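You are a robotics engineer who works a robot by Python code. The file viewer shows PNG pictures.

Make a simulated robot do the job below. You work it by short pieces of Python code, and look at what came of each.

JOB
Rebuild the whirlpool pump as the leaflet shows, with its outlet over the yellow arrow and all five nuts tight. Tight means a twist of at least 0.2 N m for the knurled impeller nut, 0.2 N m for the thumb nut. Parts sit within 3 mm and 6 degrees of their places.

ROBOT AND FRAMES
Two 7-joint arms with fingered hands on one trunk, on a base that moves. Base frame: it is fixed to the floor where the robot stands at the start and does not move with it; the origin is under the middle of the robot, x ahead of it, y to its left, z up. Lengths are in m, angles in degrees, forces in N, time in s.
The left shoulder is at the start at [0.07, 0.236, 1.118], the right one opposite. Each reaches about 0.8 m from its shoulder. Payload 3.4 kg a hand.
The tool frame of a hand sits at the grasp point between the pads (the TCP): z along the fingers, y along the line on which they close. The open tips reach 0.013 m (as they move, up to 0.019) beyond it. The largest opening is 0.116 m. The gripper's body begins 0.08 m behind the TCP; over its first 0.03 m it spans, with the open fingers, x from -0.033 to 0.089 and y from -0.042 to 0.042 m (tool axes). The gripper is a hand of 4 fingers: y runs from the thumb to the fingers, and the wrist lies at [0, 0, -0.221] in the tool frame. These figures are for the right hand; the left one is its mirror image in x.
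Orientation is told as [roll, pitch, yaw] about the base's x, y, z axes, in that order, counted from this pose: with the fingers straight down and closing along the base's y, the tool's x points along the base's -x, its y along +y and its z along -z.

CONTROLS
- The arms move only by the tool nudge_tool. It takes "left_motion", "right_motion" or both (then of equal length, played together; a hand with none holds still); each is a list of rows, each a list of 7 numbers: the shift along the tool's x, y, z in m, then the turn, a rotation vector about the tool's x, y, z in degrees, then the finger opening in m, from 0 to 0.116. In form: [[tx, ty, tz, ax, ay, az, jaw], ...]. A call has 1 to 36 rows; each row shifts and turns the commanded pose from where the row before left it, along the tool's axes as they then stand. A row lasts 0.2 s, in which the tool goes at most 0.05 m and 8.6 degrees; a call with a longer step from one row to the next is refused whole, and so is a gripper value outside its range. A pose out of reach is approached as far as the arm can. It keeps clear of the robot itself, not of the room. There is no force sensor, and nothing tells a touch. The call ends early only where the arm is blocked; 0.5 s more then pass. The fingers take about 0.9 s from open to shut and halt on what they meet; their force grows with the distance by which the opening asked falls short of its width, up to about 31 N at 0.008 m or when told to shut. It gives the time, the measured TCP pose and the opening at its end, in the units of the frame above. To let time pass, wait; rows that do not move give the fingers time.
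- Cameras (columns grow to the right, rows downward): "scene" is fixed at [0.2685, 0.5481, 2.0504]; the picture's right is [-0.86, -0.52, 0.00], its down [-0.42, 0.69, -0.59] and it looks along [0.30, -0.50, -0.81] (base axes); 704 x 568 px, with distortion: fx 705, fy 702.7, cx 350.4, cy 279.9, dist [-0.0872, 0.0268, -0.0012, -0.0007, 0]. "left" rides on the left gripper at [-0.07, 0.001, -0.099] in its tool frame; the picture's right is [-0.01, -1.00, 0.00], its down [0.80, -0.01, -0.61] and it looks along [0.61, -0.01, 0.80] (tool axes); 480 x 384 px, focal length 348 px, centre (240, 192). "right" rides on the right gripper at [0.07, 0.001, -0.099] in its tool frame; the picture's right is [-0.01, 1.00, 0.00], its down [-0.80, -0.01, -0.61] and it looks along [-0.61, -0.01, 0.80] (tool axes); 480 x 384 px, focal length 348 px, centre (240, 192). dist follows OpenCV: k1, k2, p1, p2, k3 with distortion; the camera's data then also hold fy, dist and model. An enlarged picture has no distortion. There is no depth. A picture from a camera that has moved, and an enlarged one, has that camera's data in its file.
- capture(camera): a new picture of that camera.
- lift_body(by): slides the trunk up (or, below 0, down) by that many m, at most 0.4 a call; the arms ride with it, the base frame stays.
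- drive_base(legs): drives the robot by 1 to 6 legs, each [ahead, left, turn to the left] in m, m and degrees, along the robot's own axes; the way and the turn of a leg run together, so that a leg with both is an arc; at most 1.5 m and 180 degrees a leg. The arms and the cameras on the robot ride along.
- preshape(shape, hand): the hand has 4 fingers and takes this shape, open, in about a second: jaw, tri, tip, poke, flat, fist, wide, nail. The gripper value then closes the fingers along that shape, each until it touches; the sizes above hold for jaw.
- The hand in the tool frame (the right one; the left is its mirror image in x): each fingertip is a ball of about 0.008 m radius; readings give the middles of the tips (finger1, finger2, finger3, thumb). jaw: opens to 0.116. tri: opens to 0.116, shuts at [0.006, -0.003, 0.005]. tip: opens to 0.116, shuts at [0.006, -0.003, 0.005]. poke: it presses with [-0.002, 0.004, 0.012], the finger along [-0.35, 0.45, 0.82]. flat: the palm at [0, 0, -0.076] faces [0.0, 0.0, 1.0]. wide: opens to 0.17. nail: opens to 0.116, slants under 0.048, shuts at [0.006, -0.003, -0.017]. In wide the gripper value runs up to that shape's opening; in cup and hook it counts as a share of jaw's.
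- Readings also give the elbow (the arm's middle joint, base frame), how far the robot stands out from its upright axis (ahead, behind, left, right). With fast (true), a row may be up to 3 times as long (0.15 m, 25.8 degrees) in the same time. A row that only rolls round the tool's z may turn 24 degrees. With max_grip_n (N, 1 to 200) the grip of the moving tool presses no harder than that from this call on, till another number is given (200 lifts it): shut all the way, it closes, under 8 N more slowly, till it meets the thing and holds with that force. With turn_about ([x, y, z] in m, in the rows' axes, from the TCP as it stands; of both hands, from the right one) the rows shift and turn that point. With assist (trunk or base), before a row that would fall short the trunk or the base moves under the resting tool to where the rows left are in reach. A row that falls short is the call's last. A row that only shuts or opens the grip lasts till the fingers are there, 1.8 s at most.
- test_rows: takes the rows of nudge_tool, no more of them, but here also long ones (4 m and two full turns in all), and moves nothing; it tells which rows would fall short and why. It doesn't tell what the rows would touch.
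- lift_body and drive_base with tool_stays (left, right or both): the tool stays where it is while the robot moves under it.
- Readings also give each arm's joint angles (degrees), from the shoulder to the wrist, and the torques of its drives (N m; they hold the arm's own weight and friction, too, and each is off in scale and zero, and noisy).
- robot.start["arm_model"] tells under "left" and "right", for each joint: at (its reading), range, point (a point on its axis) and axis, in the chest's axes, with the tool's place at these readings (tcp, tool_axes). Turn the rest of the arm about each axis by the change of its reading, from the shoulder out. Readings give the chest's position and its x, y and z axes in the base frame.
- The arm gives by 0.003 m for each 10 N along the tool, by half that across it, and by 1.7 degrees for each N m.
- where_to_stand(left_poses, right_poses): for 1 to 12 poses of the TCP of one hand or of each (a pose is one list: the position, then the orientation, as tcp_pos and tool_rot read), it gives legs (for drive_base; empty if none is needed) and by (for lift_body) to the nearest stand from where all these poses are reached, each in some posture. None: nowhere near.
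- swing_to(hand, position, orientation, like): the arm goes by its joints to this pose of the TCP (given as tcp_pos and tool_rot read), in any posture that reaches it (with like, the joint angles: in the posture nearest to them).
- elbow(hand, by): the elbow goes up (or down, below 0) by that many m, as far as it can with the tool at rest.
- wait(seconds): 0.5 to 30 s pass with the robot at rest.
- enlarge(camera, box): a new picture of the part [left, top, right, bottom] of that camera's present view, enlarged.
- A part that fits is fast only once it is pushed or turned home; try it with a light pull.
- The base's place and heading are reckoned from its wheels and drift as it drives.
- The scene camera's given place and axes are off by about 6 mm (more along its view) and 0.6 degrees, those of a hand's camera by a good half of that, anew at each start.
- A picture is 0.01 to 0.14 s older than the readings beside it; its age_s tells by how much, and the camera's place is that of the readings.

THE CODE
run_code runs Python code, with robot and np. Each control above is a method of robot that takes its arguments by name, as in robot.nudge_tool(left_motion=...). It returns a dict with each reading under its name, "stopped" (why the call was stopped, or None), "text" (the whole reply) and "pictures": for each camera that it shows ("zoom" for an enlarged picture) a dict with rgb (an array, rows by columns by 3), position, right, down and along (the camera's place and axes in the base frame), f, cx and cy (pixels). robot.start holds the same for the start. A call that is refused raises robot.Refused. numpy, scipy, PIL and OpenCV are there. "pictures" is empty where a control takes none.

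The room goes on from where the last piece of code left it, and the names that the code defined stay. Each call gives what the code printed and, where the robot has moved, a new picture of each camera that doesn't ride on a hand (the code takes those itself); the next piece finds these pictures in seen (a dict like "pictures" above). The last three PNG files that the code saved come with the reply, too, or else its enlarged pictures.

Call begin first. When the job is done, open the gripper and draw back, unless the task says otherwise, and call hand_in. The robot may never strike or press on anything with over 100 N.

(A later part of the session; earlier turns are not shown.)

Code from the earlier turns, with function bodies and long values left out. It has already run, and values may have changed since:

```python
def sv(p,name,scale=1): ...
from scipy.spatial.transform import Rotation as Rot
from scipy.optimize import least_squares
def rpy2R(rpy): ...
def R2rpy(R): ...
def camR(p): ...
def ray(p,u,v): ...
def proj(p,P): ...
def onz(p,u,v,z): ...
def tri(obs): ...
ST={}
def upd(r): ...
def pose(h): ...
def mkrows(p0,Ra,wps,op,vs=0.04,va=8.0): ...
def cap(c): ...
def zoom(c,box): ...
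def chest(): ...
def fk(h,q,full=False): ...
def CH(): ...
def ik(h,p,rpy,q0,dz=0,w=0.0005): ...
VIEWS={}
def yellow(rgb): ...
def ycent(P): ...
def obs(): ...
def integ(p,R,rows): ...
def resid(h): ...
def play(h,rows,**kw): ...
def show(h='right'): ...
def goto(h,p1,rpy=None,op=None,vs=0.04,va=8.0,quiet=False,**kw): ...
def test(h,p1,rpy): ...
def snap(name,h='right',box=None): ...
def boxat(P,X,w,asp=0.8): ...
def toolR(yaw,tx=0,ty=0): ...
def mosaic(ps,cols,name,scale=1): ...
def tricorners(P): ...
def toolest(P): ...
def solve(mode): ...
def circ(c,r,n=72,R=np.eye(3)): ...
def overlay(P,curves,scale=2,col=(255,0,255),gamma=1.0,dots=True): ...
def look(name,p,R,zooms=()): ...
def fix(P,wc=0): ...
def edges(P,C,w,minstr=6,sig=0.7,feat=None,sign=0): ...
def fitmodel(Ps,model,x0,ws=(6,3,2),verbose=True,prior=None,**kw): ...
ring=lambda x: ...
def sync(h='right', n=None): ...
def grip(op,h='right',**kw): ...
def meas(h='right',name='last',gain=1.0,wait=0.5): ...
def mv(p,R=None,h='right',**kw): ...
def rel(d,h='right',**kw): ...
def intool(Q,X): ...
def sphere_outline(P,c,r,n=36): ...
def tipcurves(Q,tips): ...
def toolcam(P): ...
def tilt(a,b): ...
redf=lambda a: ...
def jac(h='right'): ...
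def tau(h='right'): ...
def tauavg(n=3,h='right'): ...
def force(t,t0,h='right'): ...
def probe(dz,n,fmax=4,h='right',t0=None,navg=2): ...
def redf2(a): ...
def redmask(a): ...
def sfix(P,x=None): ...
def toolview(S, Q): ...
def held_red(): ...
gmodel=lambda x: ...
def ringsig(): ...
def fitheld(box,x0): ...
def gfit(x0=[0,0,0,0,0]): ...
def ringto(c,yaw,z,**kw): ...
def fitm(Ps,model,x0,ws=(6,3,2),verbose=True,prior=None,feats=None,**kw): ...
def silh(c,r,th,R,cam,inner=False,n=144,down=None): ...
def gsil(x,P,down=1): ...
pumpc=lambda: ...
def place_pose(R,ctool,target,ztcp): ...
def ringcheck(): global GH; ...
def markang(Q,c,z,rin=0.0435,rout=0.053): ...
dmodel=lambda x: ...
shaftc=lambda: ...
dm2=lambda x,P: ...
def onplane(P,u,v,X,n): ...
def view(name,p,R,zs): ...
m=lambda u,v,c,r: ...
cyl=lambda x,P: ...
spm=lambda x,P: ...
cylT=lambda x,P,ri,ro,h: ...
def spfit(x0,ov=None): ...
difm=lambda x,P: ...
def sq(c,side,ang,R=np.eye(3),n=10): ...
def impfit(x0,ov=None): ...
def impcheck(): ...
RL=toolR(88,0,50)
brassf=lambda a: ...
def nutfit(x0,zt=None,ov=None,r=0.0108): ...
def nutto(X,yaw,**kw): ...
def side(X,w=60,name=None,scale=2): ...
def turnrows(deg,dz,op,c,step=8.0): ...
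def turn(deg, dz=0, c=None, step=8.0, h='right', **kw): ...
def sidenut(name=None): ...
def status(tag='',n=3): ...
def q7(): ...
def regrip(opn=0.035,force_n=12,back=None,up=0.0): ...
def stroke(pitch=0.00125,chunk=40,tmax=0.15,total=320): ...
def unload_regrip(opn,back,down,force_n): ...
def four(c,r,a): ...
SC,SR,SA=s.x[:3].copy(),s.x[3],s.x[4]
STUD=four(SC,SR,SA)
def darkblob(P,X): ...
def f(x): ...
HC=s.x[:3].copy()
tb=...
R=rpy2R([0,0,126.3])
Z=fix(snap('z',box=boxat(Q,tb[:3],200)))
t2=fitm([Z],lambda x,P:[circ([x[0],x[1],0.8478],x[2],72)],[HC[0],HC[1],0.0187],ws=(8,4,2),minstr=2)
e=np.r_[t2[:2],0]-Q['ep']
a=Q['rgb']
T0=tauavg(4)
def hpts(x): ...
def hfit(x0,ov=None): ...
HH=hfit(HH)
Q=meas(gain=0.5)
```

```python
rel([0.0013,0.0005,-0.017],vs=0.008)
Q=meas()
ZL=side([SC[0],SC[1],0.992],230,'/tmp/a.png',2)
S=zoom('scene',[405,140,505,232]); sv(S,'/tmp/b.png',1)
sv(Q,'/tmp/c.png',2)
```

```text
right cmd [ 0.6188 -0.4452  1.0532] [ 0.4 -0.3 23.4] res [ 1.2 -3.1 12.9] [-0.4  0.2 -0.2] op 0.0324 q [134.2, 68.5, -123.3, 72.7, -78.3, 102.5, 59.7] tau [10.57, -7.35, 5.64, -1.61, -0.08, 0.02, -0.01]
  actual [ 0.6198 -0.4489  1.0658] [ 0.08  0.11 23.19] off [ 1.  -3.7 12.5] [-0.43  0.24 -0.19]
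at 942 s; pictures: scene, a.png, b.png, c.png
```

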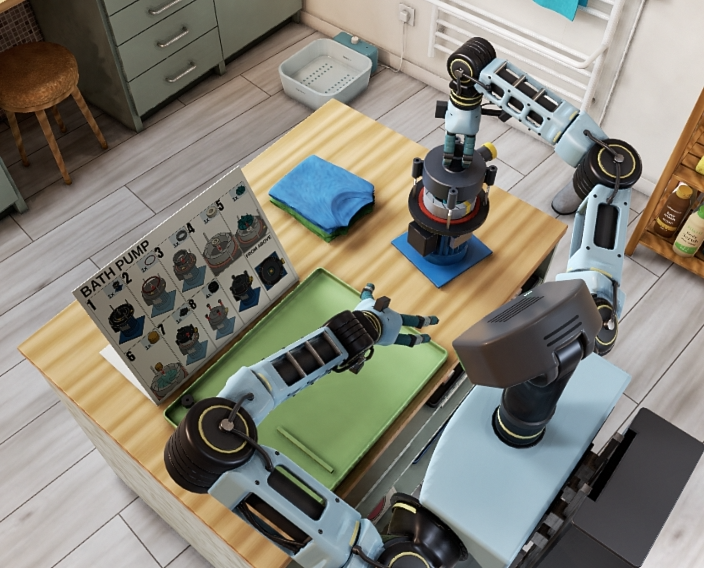

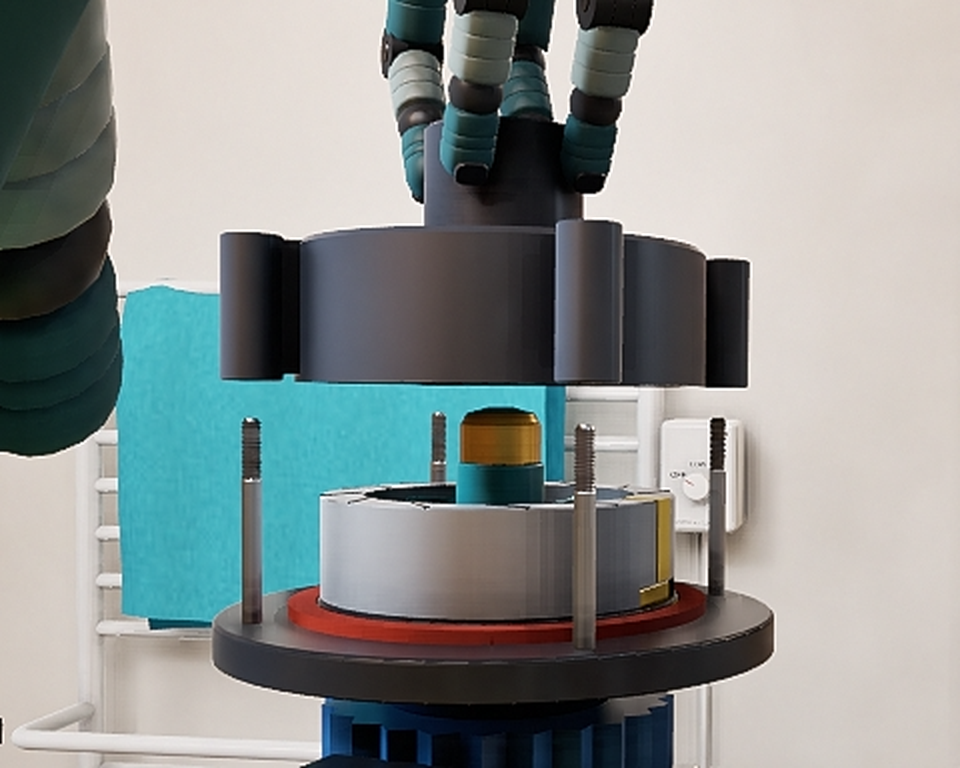

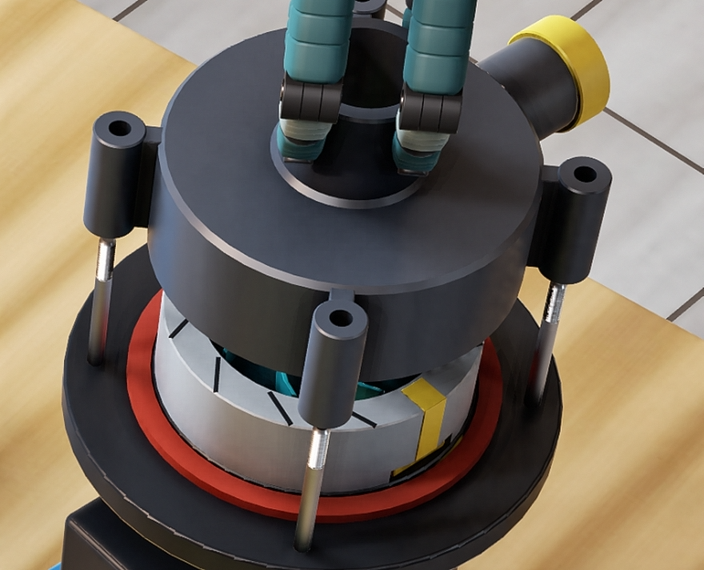

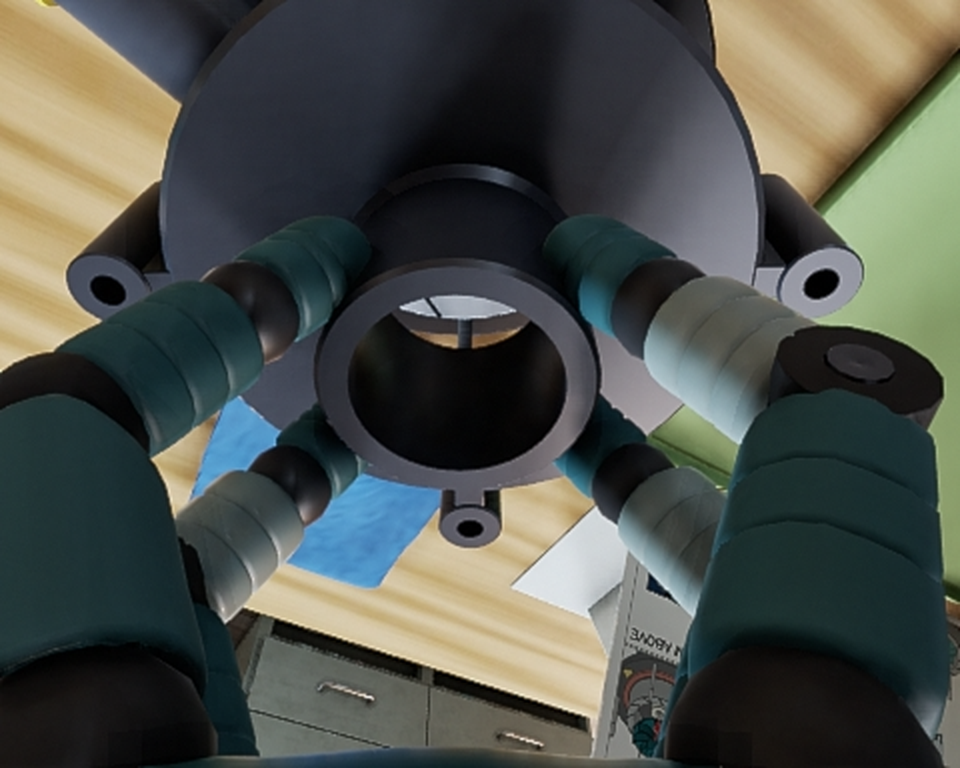

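```python
Sf=sfix(S)
zl=Q['ep'][2]-0.0277
for k in range(4):
    X=np.array([STUD[k][0],STUD[k][1],zl]); 
    print(k,proj(Sf,X)[0].round(1),'stud foot',proj(Sf,np.array([STUD[k][0],STUD[k][1],0.9238]))[0].round(1), 'tip',proj(Sf,np.array([STUD[k][0],STUD[k][1],0.9846]))[0].round(1))
    b=darkblob(Sf,X); print(b)
```

```text
0 [121.9 124.6] stud foot [ 97.4 358.6] tip [110.1 237.8]
(np.float64(4.25362778247303), array([119.5149, 128.2761]), np.int32(21), np.int32(16))
1 [338.6 313.7] stud foot [299.7 543.9] tip [319.8 425.1]
(np.float64(4.493905111665694), array([340.8535, 318.3418]), np.int32(23), np.int32(17))
2 [582.1 169.6] stud foot [529.4 402.8] tip [556.6 282.4]
(np.float64(5.064729148613208), array([585.0946, 174.5169]), np.int32(23), np.int32(17))
3 [362.6  -9.6] stud foot [324.5 226.6] tip [344.2 104.5]
None
at 942 s; pictures: none, as the robot has not moved
```

```python
def hcheck(name=None):
    Q=meas(); S=zoom('scene',[405,140,505,232]); Sf=sfix(S); zl=Q['ep'][2]-0.0277; o=[]
    for k in range(3):
        X=np.array([STUD[k][0],STUD[k][1],zl]); b=darkblob(Sf,X)
        if b: o.append((onz(Sf,*b[1],zl)-X)[:2]*1e3)
    print('lug off',np.round(o,1).tolist(),'mean',np.mean(o,0).round(2))
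    if name: sv(S,name,1)
    return Q
hcheck()
rel([0.0010,-0.0018,-0.006],vs=0.004)
Q=hcheck('/tmp/b.png')
ZL=side([SC[0],SC[1],0.992],200,'/tmp/a.png',2)
```

```text
actual [ 0.6198 -0.4489  1.0658] [ 0.08  0.12 23.19] off [ 1.  -3.7 12.5] [-0.43  0.24 -0.19]
lug off [[-0.1, 1.9], [-1.5, 1.5], [-1.8, 1.6]] mean [-1.14  1.66]
right cmd [ 0.6198 -0.447   1.0472] [ 0.4 -0.3 23.4] res [ 0.  -2.2 12.7] [-0.4  0.2 -0.1] op 0.0324 q [135.0, 68.5, -125.8, 73.0, -77.6, 100.9, 59.4] tau [10.92, -7.96, 5.6, -1.47, -0.06, 0.01, 0.02]
  actual [ 0.6203 -0.4496  1.0593] [ 0.04  0.07 23.21] off [ 0.5 -2.6 12.1] [-0.45  0.18 -0.18]
lug off [[0.5, -0.4], [-0.9, -0.9], [-1.2, -0.8]] mean [-0.5  -0.69]
at 944 s; pictures: scene, b.png, a.png
```

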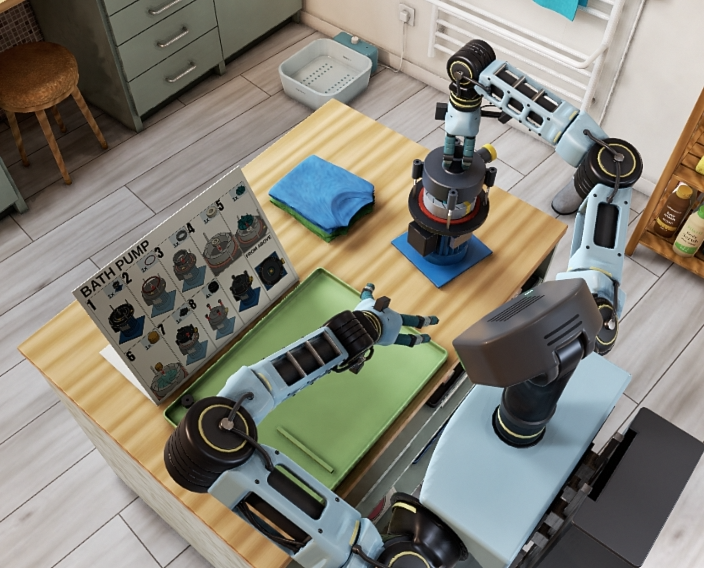

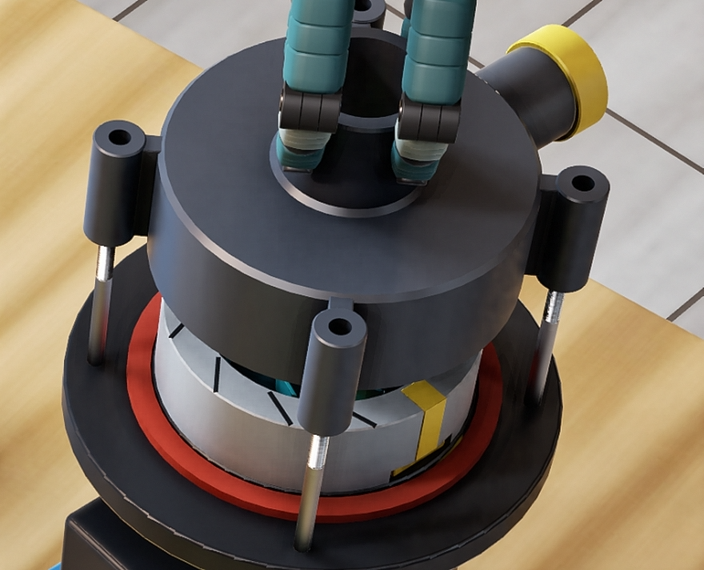

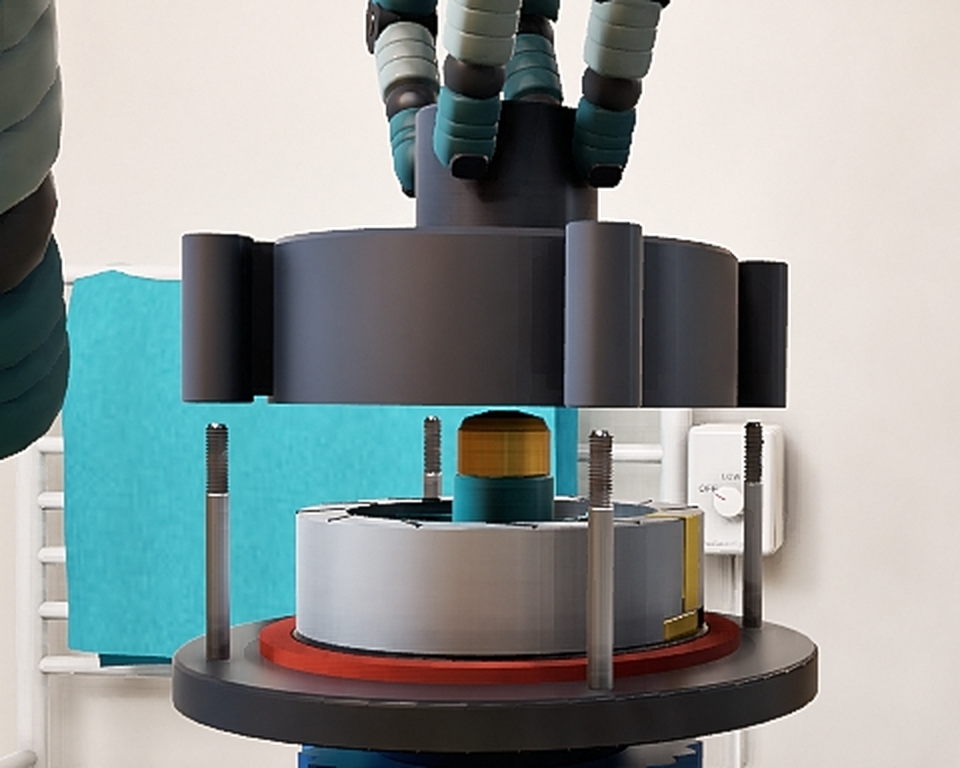

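```python
Q=meas(); P=toolcam(snap('f')); L,Rr=hpts(HH)
Z=snap('z',box=[200,130,270,186]); Zt=toolcam(Z); Zf=fix(Z)
axis=np.array([L[1]+Rr@[0,0,t] for t in np.linspace(0.04,0.11,40)])
st=np.array([[STUD[0][0],STUD[0][1],z] for z in np.linspace(0.9238,0.9846,30)])
a=overlay(Zt,[axis],2); 
b=overlay(Zf,[st],2,col=(0,255,0))
mosaic([a,b],2,'/tmp/a.png'); print(proj(Zt,axis)[::6]); print(proj(Zf,st)[::6]); print(Z['f'])
```

```text
actual [ 0.6203 -0.4496  1.0593] [ 0.05  0.07 23.21] off [ 0.5 -2.6 12. ] [-0.44  0.18 -0.18]
[[247.3792 597.8405]
 [248.815  526.0237]
 [250.1492 459.2867]
 [251.3923 397.1091]
 [252.5533 339.039 ]
 [253.64   284.6825]
 [254.6594 233.6944]]
[[232.977  216.2164]
 [232.1358 275.317 ]
 [231.2298 338.9616]
 [230.2515 407.6952]
 [229.1916 482.1535]]
2388.0
at 945 s; pictures: scene, a.png
```

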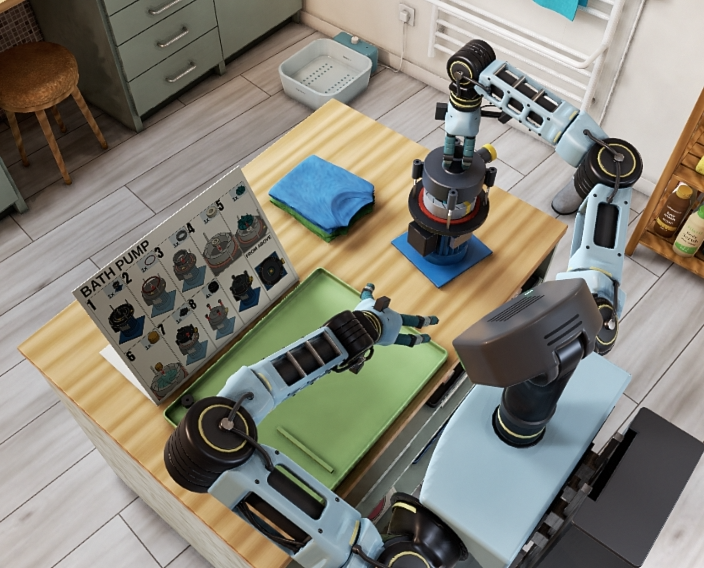

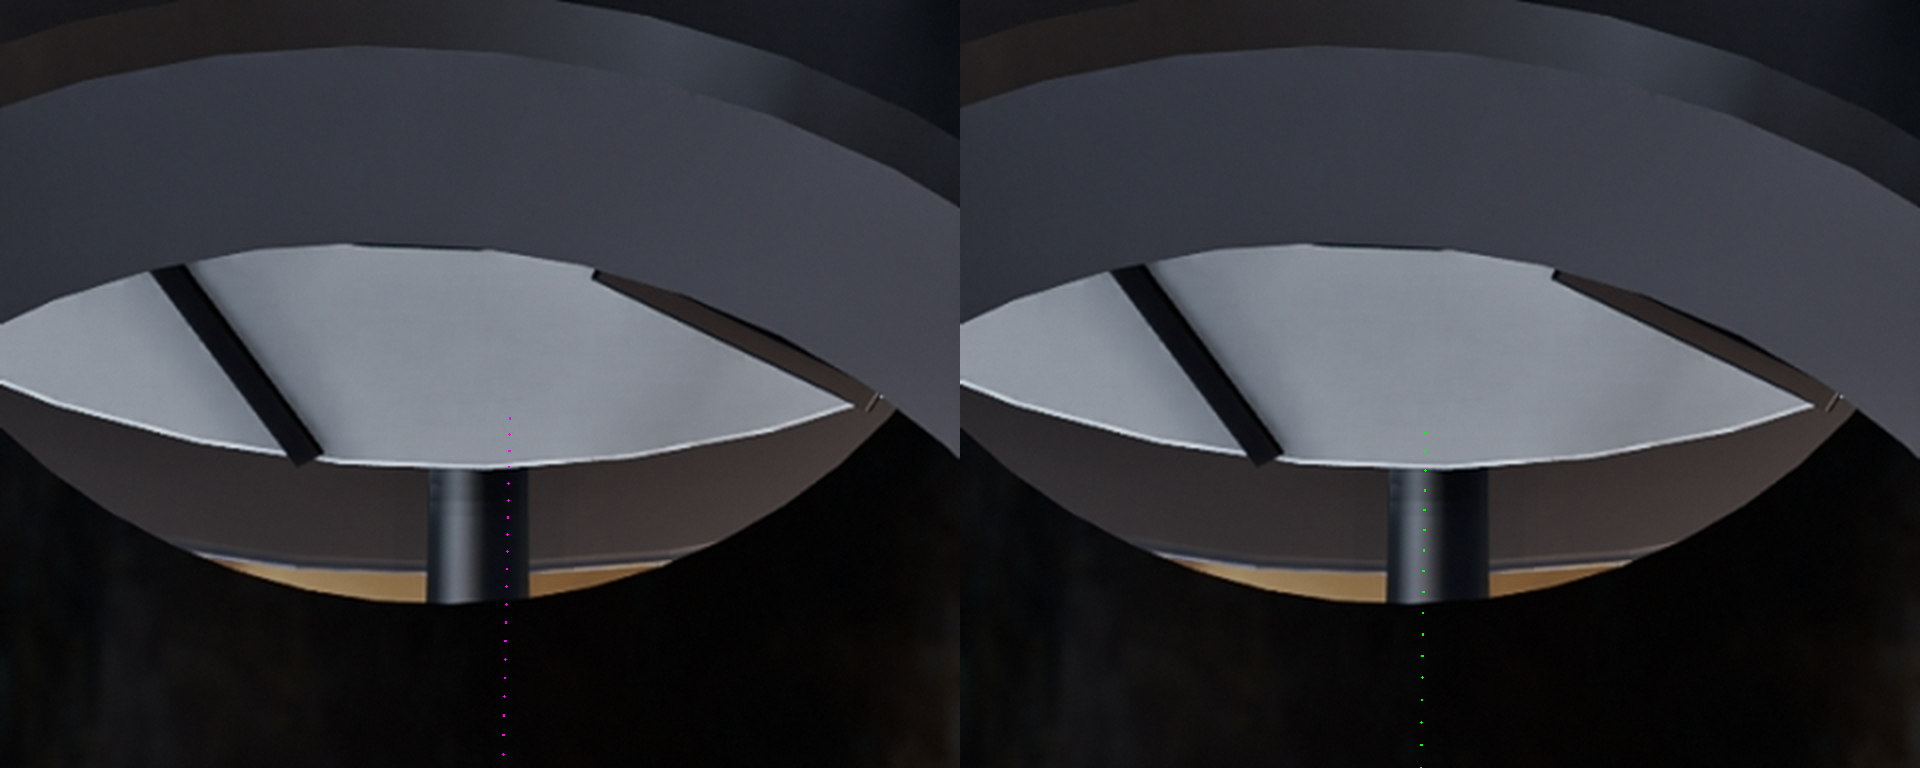

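```python
rel([0.0006,-0.0013,-0.002],vs=0.004)
Q=meas()
Z=snap('z',box=[200,130,270,186]); Zt=toolcam(Z); Zf=fix(Z)
a=overlay(Zt,[axis],1.5); sv({'rgb':a},'/tmp/b.png',1)
ZL=side([SC[0],SC[1],0.992],200,'/tmp/a.png',2)
```

```text
right cmd [ 0.6204 -0.4483  1.0452] [ 0.4 -0.3 23.4] res [ 2.2 -1.9 13. ] [-0.4  0.2 -0.2] op 0.0324 q [134.6, 68.4, -125.8, 72.7, -77.6, 100.6, 59.3] tau [10.76, -7.06, 5.93, -1.5, -0.07, 0.02, 0.02]
  actual [ 0.6221 -0.451   1.0577] [ 0.06  0.09 23.21] off [ 1.7 -2.7 12.5] [-0.44  0.21 -0.18]
at 946 s; pictures: scene, b.png, a.png
```

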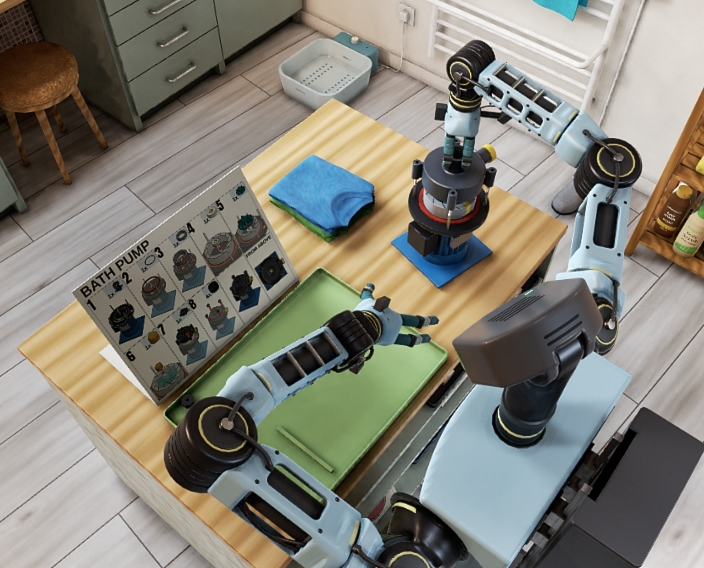

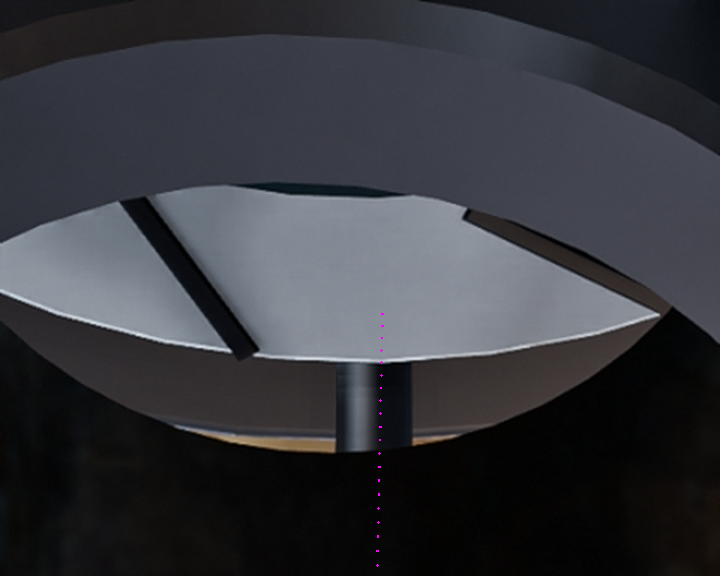

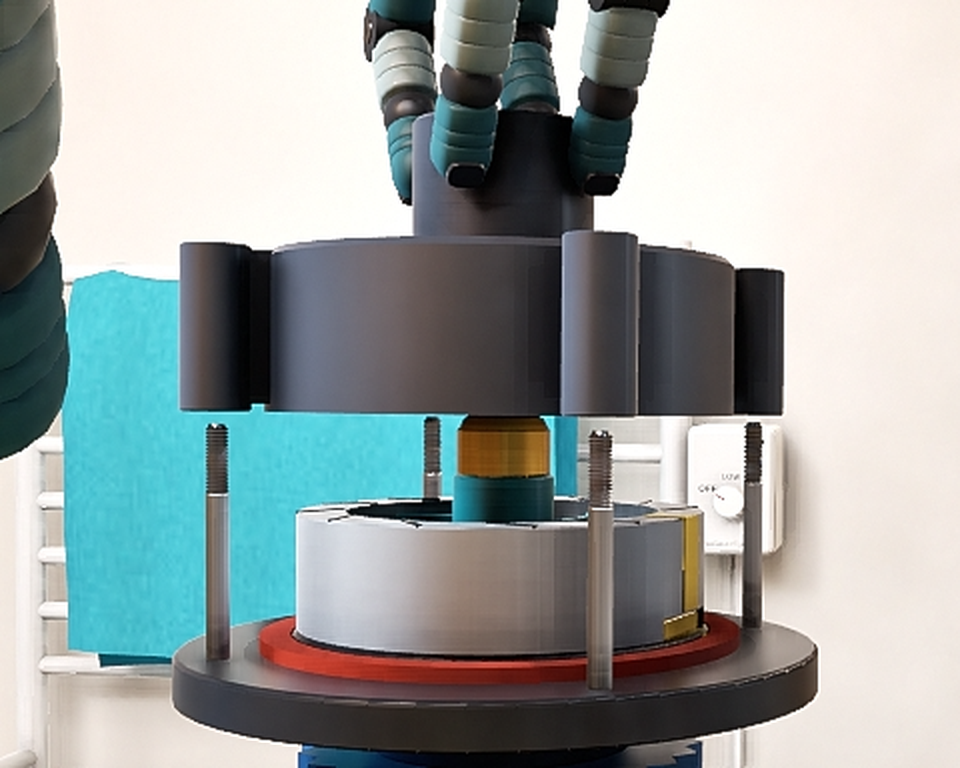

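```python
T0=tauavg(6)
hit=probe(0.002,6,fmax=5,t0=T0)
Q=meas(gain=0)
ZL=side([SC[0],SC[1],0.985],200,'/tmp/a.png',2)
print(hit)
```

```text
z_nom 1.0557 dev [-0.   0.   0.2] F [-0.2  0.   0.4] fz 0.3 t7 0.02 op 0.0324
z_nom 1.0537 dev [ 1.1  0.6 -1.2] F [-0.2 -0.3  0.1] fz -0.0 t7 -0.01 op 0.0324
z_nom 1.0517 dev [-1.2 -0.3  0. ] F [-0.2  0.1  0. ] fz -0.0 t7 -0.04 op 0.0324
z_nom 1.0497 dev [-1.3 -0.1 -0.5] F [0.1 0.1 0.1] fz 0.1 t7 -0.03 op 0.0324
z_nom 1.0477 dev [-1.  -1.2  0.1] F [-0.1  0.1 -0. ] fz -0.1 t7 0.02 op 0.0324
z_nom 1.0457 dev [ 0.7 -0.2  0.6] F [-0.  -0.  -0.3] fz -0.3 t7 0.00 op 0.0324
  actual [ 0.6221 -0.4516  1.046 ] [ 0.06  0.06 23.16] off [ 1.7 -2.7 12.5] [-0.44  0.21 -0.18]
False
at 957 s; pictures: scene, a.png
```

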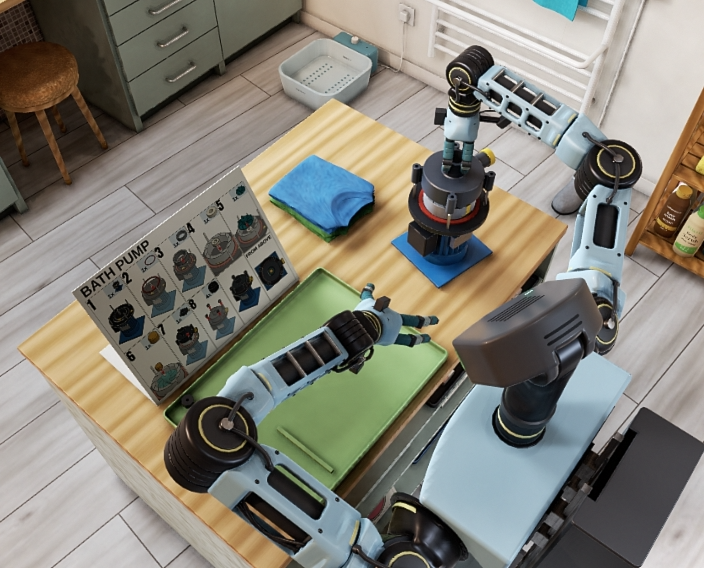

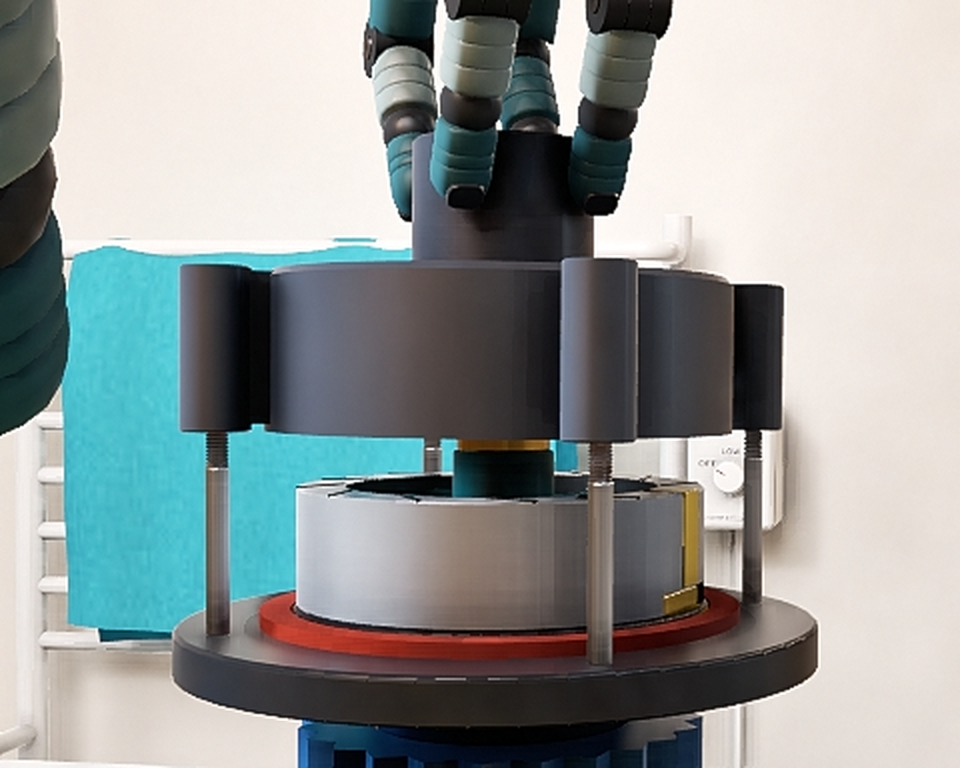

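```python
rel([-0.0003,0.0004,0],quiet=True)
hit=probe(0.003,13,fmax=5,t0=T0)
Q=meas(gain=0)
ZL=side([SC[0],SC[1],0.965],200,'/tmp/a.png',2)
print(hit)
```

```text
z_nom 1.0427 dev [-0.  -0.9  0.6] F [ 0.1 -0.1  0.1] fz 0.1 t7 0.02 op 0.0324
z_nom 1.0397 dev [ 0.4 -0.3  1. ] F [-0.2  0.   0.3] fz 0.2 t7 0.02 op 0.0324
z_nom 1.0367 dev [-1.8 -0.7  0.4] F [-0.1 -0.1  0.1] fz 0.0 t7 0.03 op 0.0324
z_nom 1.0337 dev [ 0.4  0.3 -1.1] F [ 0.1 -0.4  0.1] fz 0.1 t7 0.05 op 0.0324
z_nom 1.0307 dev [-1.4  0.4 -0.8] F [ 0.3 -0.3 -0.1] fz -0.0 t7 0.02 op 0.0324
z_nom 1.0277 dev [0.3 1.9 0.2] F [ 0.  -0.5  0.3] fz 0.3 t7 0.03 op 0.0324
z_nom 1.0247 dev [-0.  -0.1 -0.7] F [-0.2 -0.1  0.2] fz 0.1 t7 0.00 op 0.0324
z_nom 1.0217 dev [-0.6 -1.1 -1.3] F [-0.1  0.1 -0.3] fz -0.4 t7 0.03 op 0.0324
z_nom 1.0187 dev [-0.  -0.6 -0.2] F [-0.1 -0.2 -0. ] fz -0.1 t7 0.03 op 0.0324
z_nom 1.0157 dev [-1.4 -0.6 -0.3] F [ 0.  -0.  -0.2] fz -0.2 t7 -0.00 op 0.0327
z_nom 1.0127 dev [-0.7 -0.7 -0.3] F [ 0.1 -0.   0. ] fz 0.1 t7 0.02 op 0.0325
z_nom 1.0097 dev [ 0.4  0.8 -1.6] F [-0.1  0.   0.2] fz 0.2 t7 -0.00 op 0.0325
z_nom 1.0067 dev [-0.1 -0.6  0. ] F [-0.1 -0.1  0.4] fz 0.3 t7 0.03 op 0.0324
  actual [ 0.6217 -0.4511  1.0067] [ 0.05  0.09 23.22] off [ 1.7 -2.7 12.5] [-0.44  0.21 -0.18]
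False
at 976 s; pictures: scene, a.png
```

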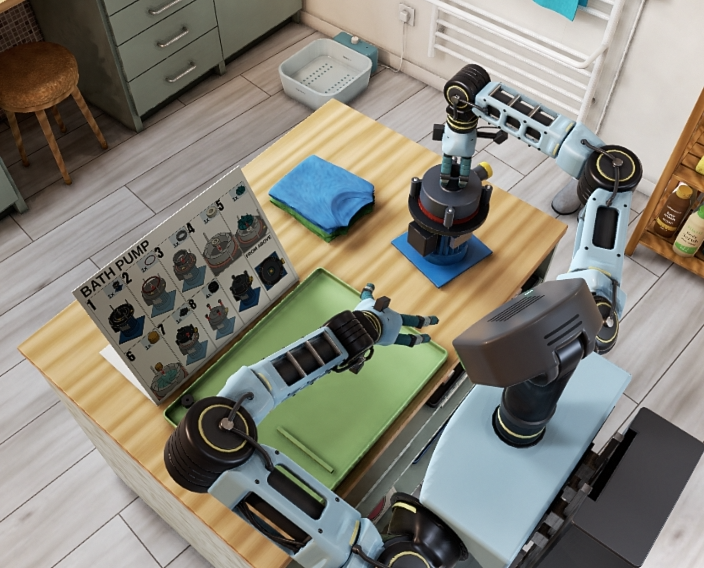

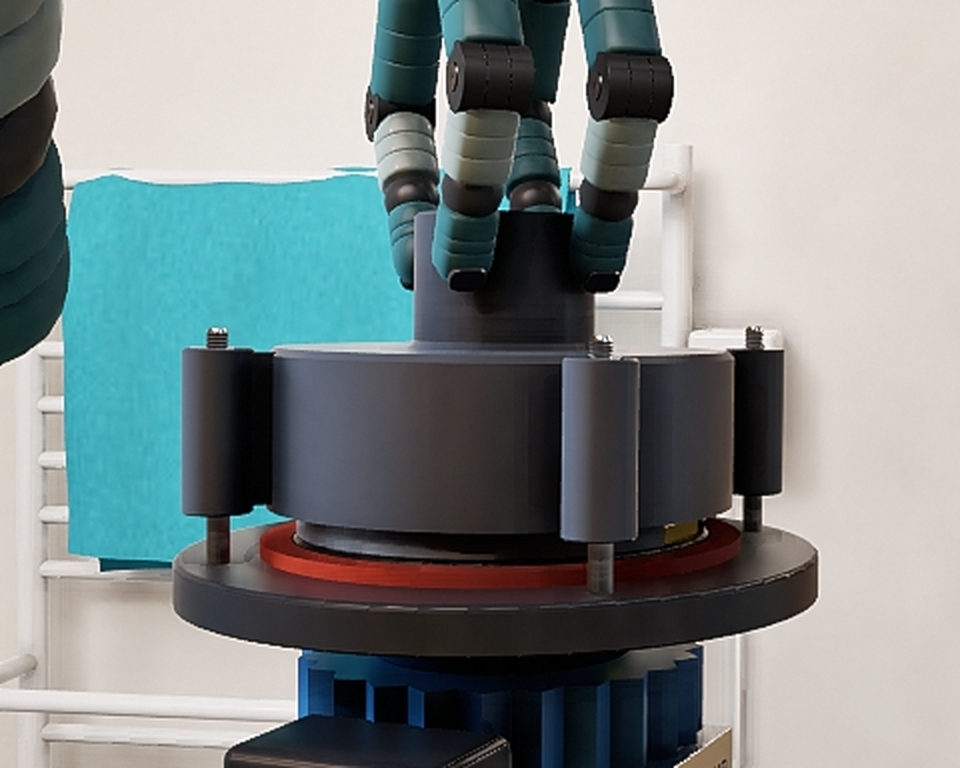

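```python
hit=probe(0.0015,9,fmax=6,t0=T0)
Q=meas(gain=0)
ZL=side([SC[0],SC[1],0.955],200,'/tmp/a.png',2)
print(hit)
```

```text
z_nom 1.0052 dev [-0.4 -0.6  0.9] F [ 0.2  0.  -0.1] fz -0.0 t7 0.02 op 0.0324
z_nom 1.0037 dev [-1.4  0.4  0.3] F [-0.2 -0.   0.3] fz 0.2 t7 0.02 op 0.0325
z_nom 1.0022 dev [ 0.1  0.4 -0.2] F [ 0.1 -0.  -0. ] fz 0.0 t7 -0.00 op 0.0324
z_nom 1.0007 dev [-1.  -0.2 -0.6] F [ 0.2 -0.   0. ] fz 0.1 t7 0.01 op 0.0325
z_nom 0.9992 dev [-1.2  0.5  0.5] F [0.1 0.  0.8] fz 0.9 t7 0.01 op 0.0323
z_nom 0.9977 dev [-1.5  0.6  1.8] F [1.4 0.2 1.7] fz 2.5 t7 0.02 op 0.0323
z_nom 0.9962 dev [-1.3  1.2  0.8] F [0.9 0.8 5.1] fz 5.7 t7 0.01 op 0.0323
z_nom 0.9947 dev [-1.2  1.3  2.2] F [-0.6  0.3  9.4] fz 9.1 t7 0.03 op 0.0327
  actual [ 0.6206 -0.4502  0.9975] [-0.17  0.2  23.2 ] off [ 1.7 -2.7 12.5] [-0.44  0.21 -0.18]
True
at 988 s; pictures: scene, a.png
```

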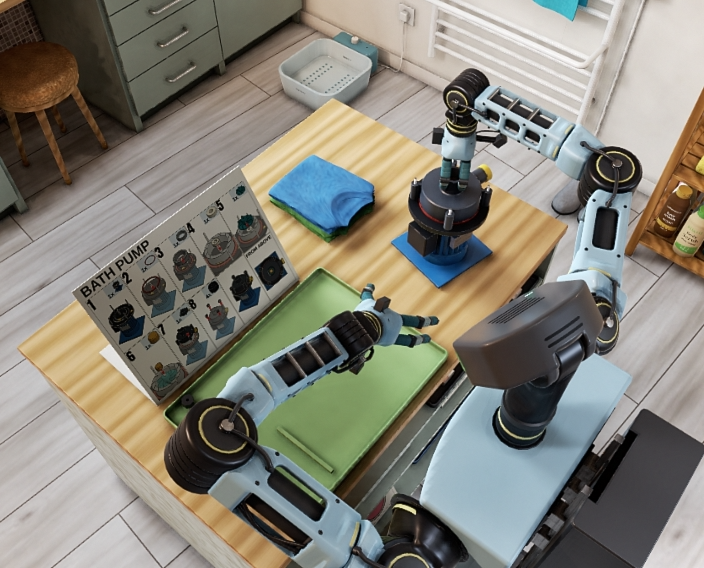

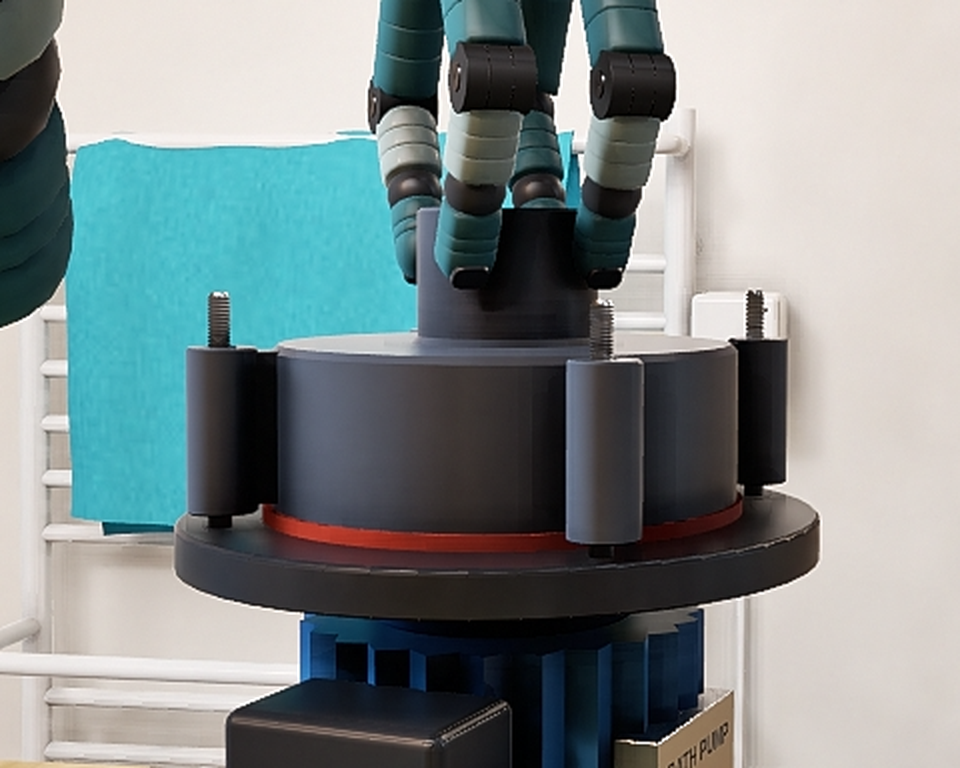

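```python
rel([0,0,0.0028],vs=0.005)
grip(0.06)
rel([0,0,0.02],vs=0.01,quiet=True); rel([0,0,0.06],vs=0.03)
Q=meas()
ZL=side([SC[0],SC[1],0.955],200,'/tmp/a.png',2)
S=zoom('scene',[405,150,505,242]); sv(S,'/tmp/b.png',1)
sv(Q,'/tmp/c.png',2)
```

```text
right cmd [ 0.6201 -0.4479  0.985 ] [ 0.4 -0.3 23.4] res [ 0.8 -1.8 12.1] [-0.6  0.2 -0.4] op 0.0323 q [128.9, 72.1, -126.6, 77.6, -79.6, 93.3, 60.8] tau [9.34, -5.85, 5.36, -1.16, -0.12, -0.2, 0.04]
op 0.0604 tips [[0.0191, 0.0392, 0.0036], [-0.0187, 0.0395, 0.0044], [-0.019, -0.038, 0.0049], [0.0185, -0.0387, 0.004]]
right cmd [ 0.6201 -0.4479  1.065 ] [ 0.4 -0.3 23.4] res [ 0.3 -2.9 14.3] [-0.5  0.1 -0.1] op 0.06 q [133.7, 67.6, -121.6, 70.8, -78.6, 104.0, 58.9] tau [9.54, -7.23, 5.08, -1.4, -0.12, 0.09, 0.01]
  actual [ 0.6202 -0.451   1.0778] [-0.    0.06 23.27] off [ 0.1 -3.  12.8] [-0.48  0.16 -0.12]
at 993 s; pictures: scene, a.png, b.png, c.png
```

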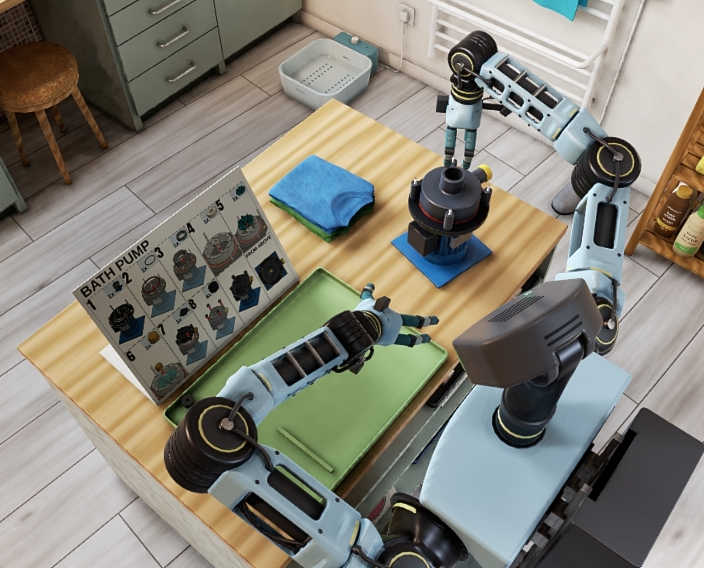

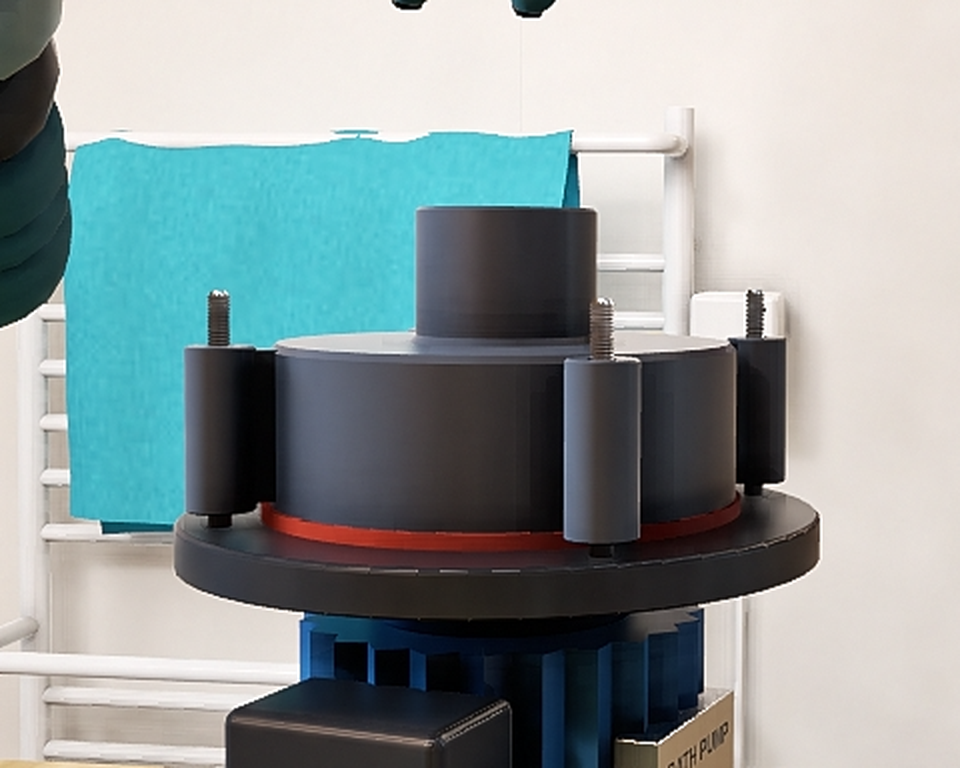

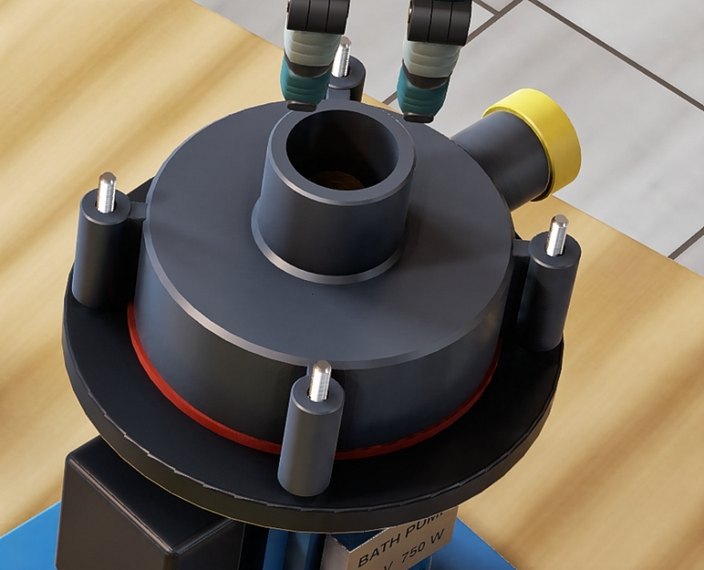

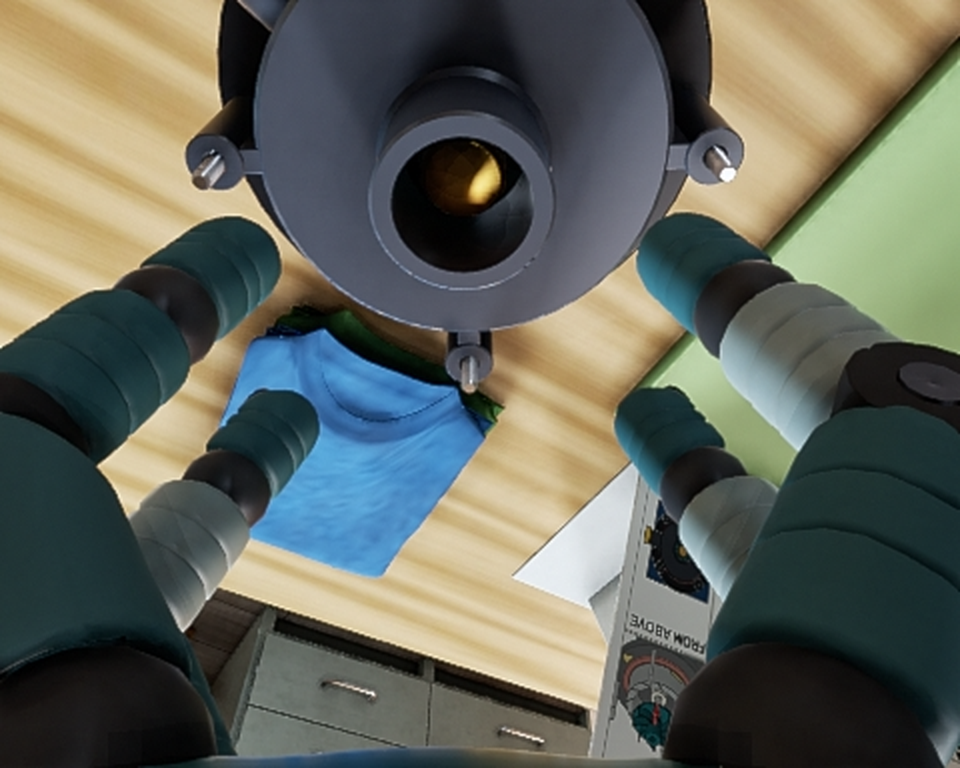

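```python
goto('left',[0.58,0.20,1.02],RL); goto('left',[0.56,0.33,1.08],toolR(88,0,30))
S=zoom('scene',[140,220,310,400]); sv(S,'/tmp/a.png',1.6)
S=zoom('scene',[160,270,420,530]); sv(S,'/tmp/b.png',1.4)
print([k for k in VIEWS.keys()])
```

```text
left cmd [0.58 0.2  1.02] [ 0. 50. 88.] res [-0.9  1.8 -2.5] [-0.1  0.2  0.2] op 0.116 q [113.8, 90.4, -110.0, 139.6, -54.2, 53.1, 44.9] tau [4.46, -2.26, 4.8, -0.92, 0.26, -0.48, 0.03]
left cmd [0.56 0.33 1.08] [ 0. 30. 88.] res [ 2.3  1.3 -1. ] [-0.3  0.   0.2] op 0.116 q [125.3, 99.7, -94.2, 133.1, -50.9, 93.5, 49.6] tau [3.49, -5.1, 4.39, -1.57, 0.16, -0.3, 0.04]
['tray0', 'p90', 'p180', 'p0', 'c0', 'c0z', 'k0', 'k0t', 'k0k', 'k0s', 'k1', 'k1t', 'k1k', 'k1s', 'k2', 'k2t', 'k2k', 'k2s', 'k3', 'k3t', 'k3k', 'k3s', 'k4', 'k4t', 'k4k', 'k4s', 'k6', 'k6t', 'k6k', 'k6s', 'k7', 'k7t', 'k7k', 'k7s', 'k8', 'k8t', 'k8k', 'k8s', 'k9', 'k9t', 'k9k', 'k9s', 'k11', 'k11t', 'k11k', 'k11s', 'k12', 'k12t', 'k12k', 'k12s', 'k13', 'k13t', 'k13k', 'k13s', 'k14', 'k14t', 'k14k', 'k14s', 't1', 't2', 't3', 't4', 'g1', 'last', 'ga', 'gb', 'sp', 'sd', 'da', 'db', 'side', 's1', 's2', 's3', 'u1', 'u1z0', 'u1z1', 'u2', 'u2z0', 'u2z1', 'u3', 'u3z0', 'u3z1', 'z', 'sp2', 'h1', 'h1z0', 'h1z1', 'h1z2', 'h1z3', 'h1z4', 'h2', 'h2z0', 'h2z1', 'h2z2', 'h2z3', 'h2z4', 'h3', 'h3z0', 'h3z1', 'h3z2', 'h3z3', 'h3z4', 'f']
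at 996 s; pictures: scene, a.png, b.png
```

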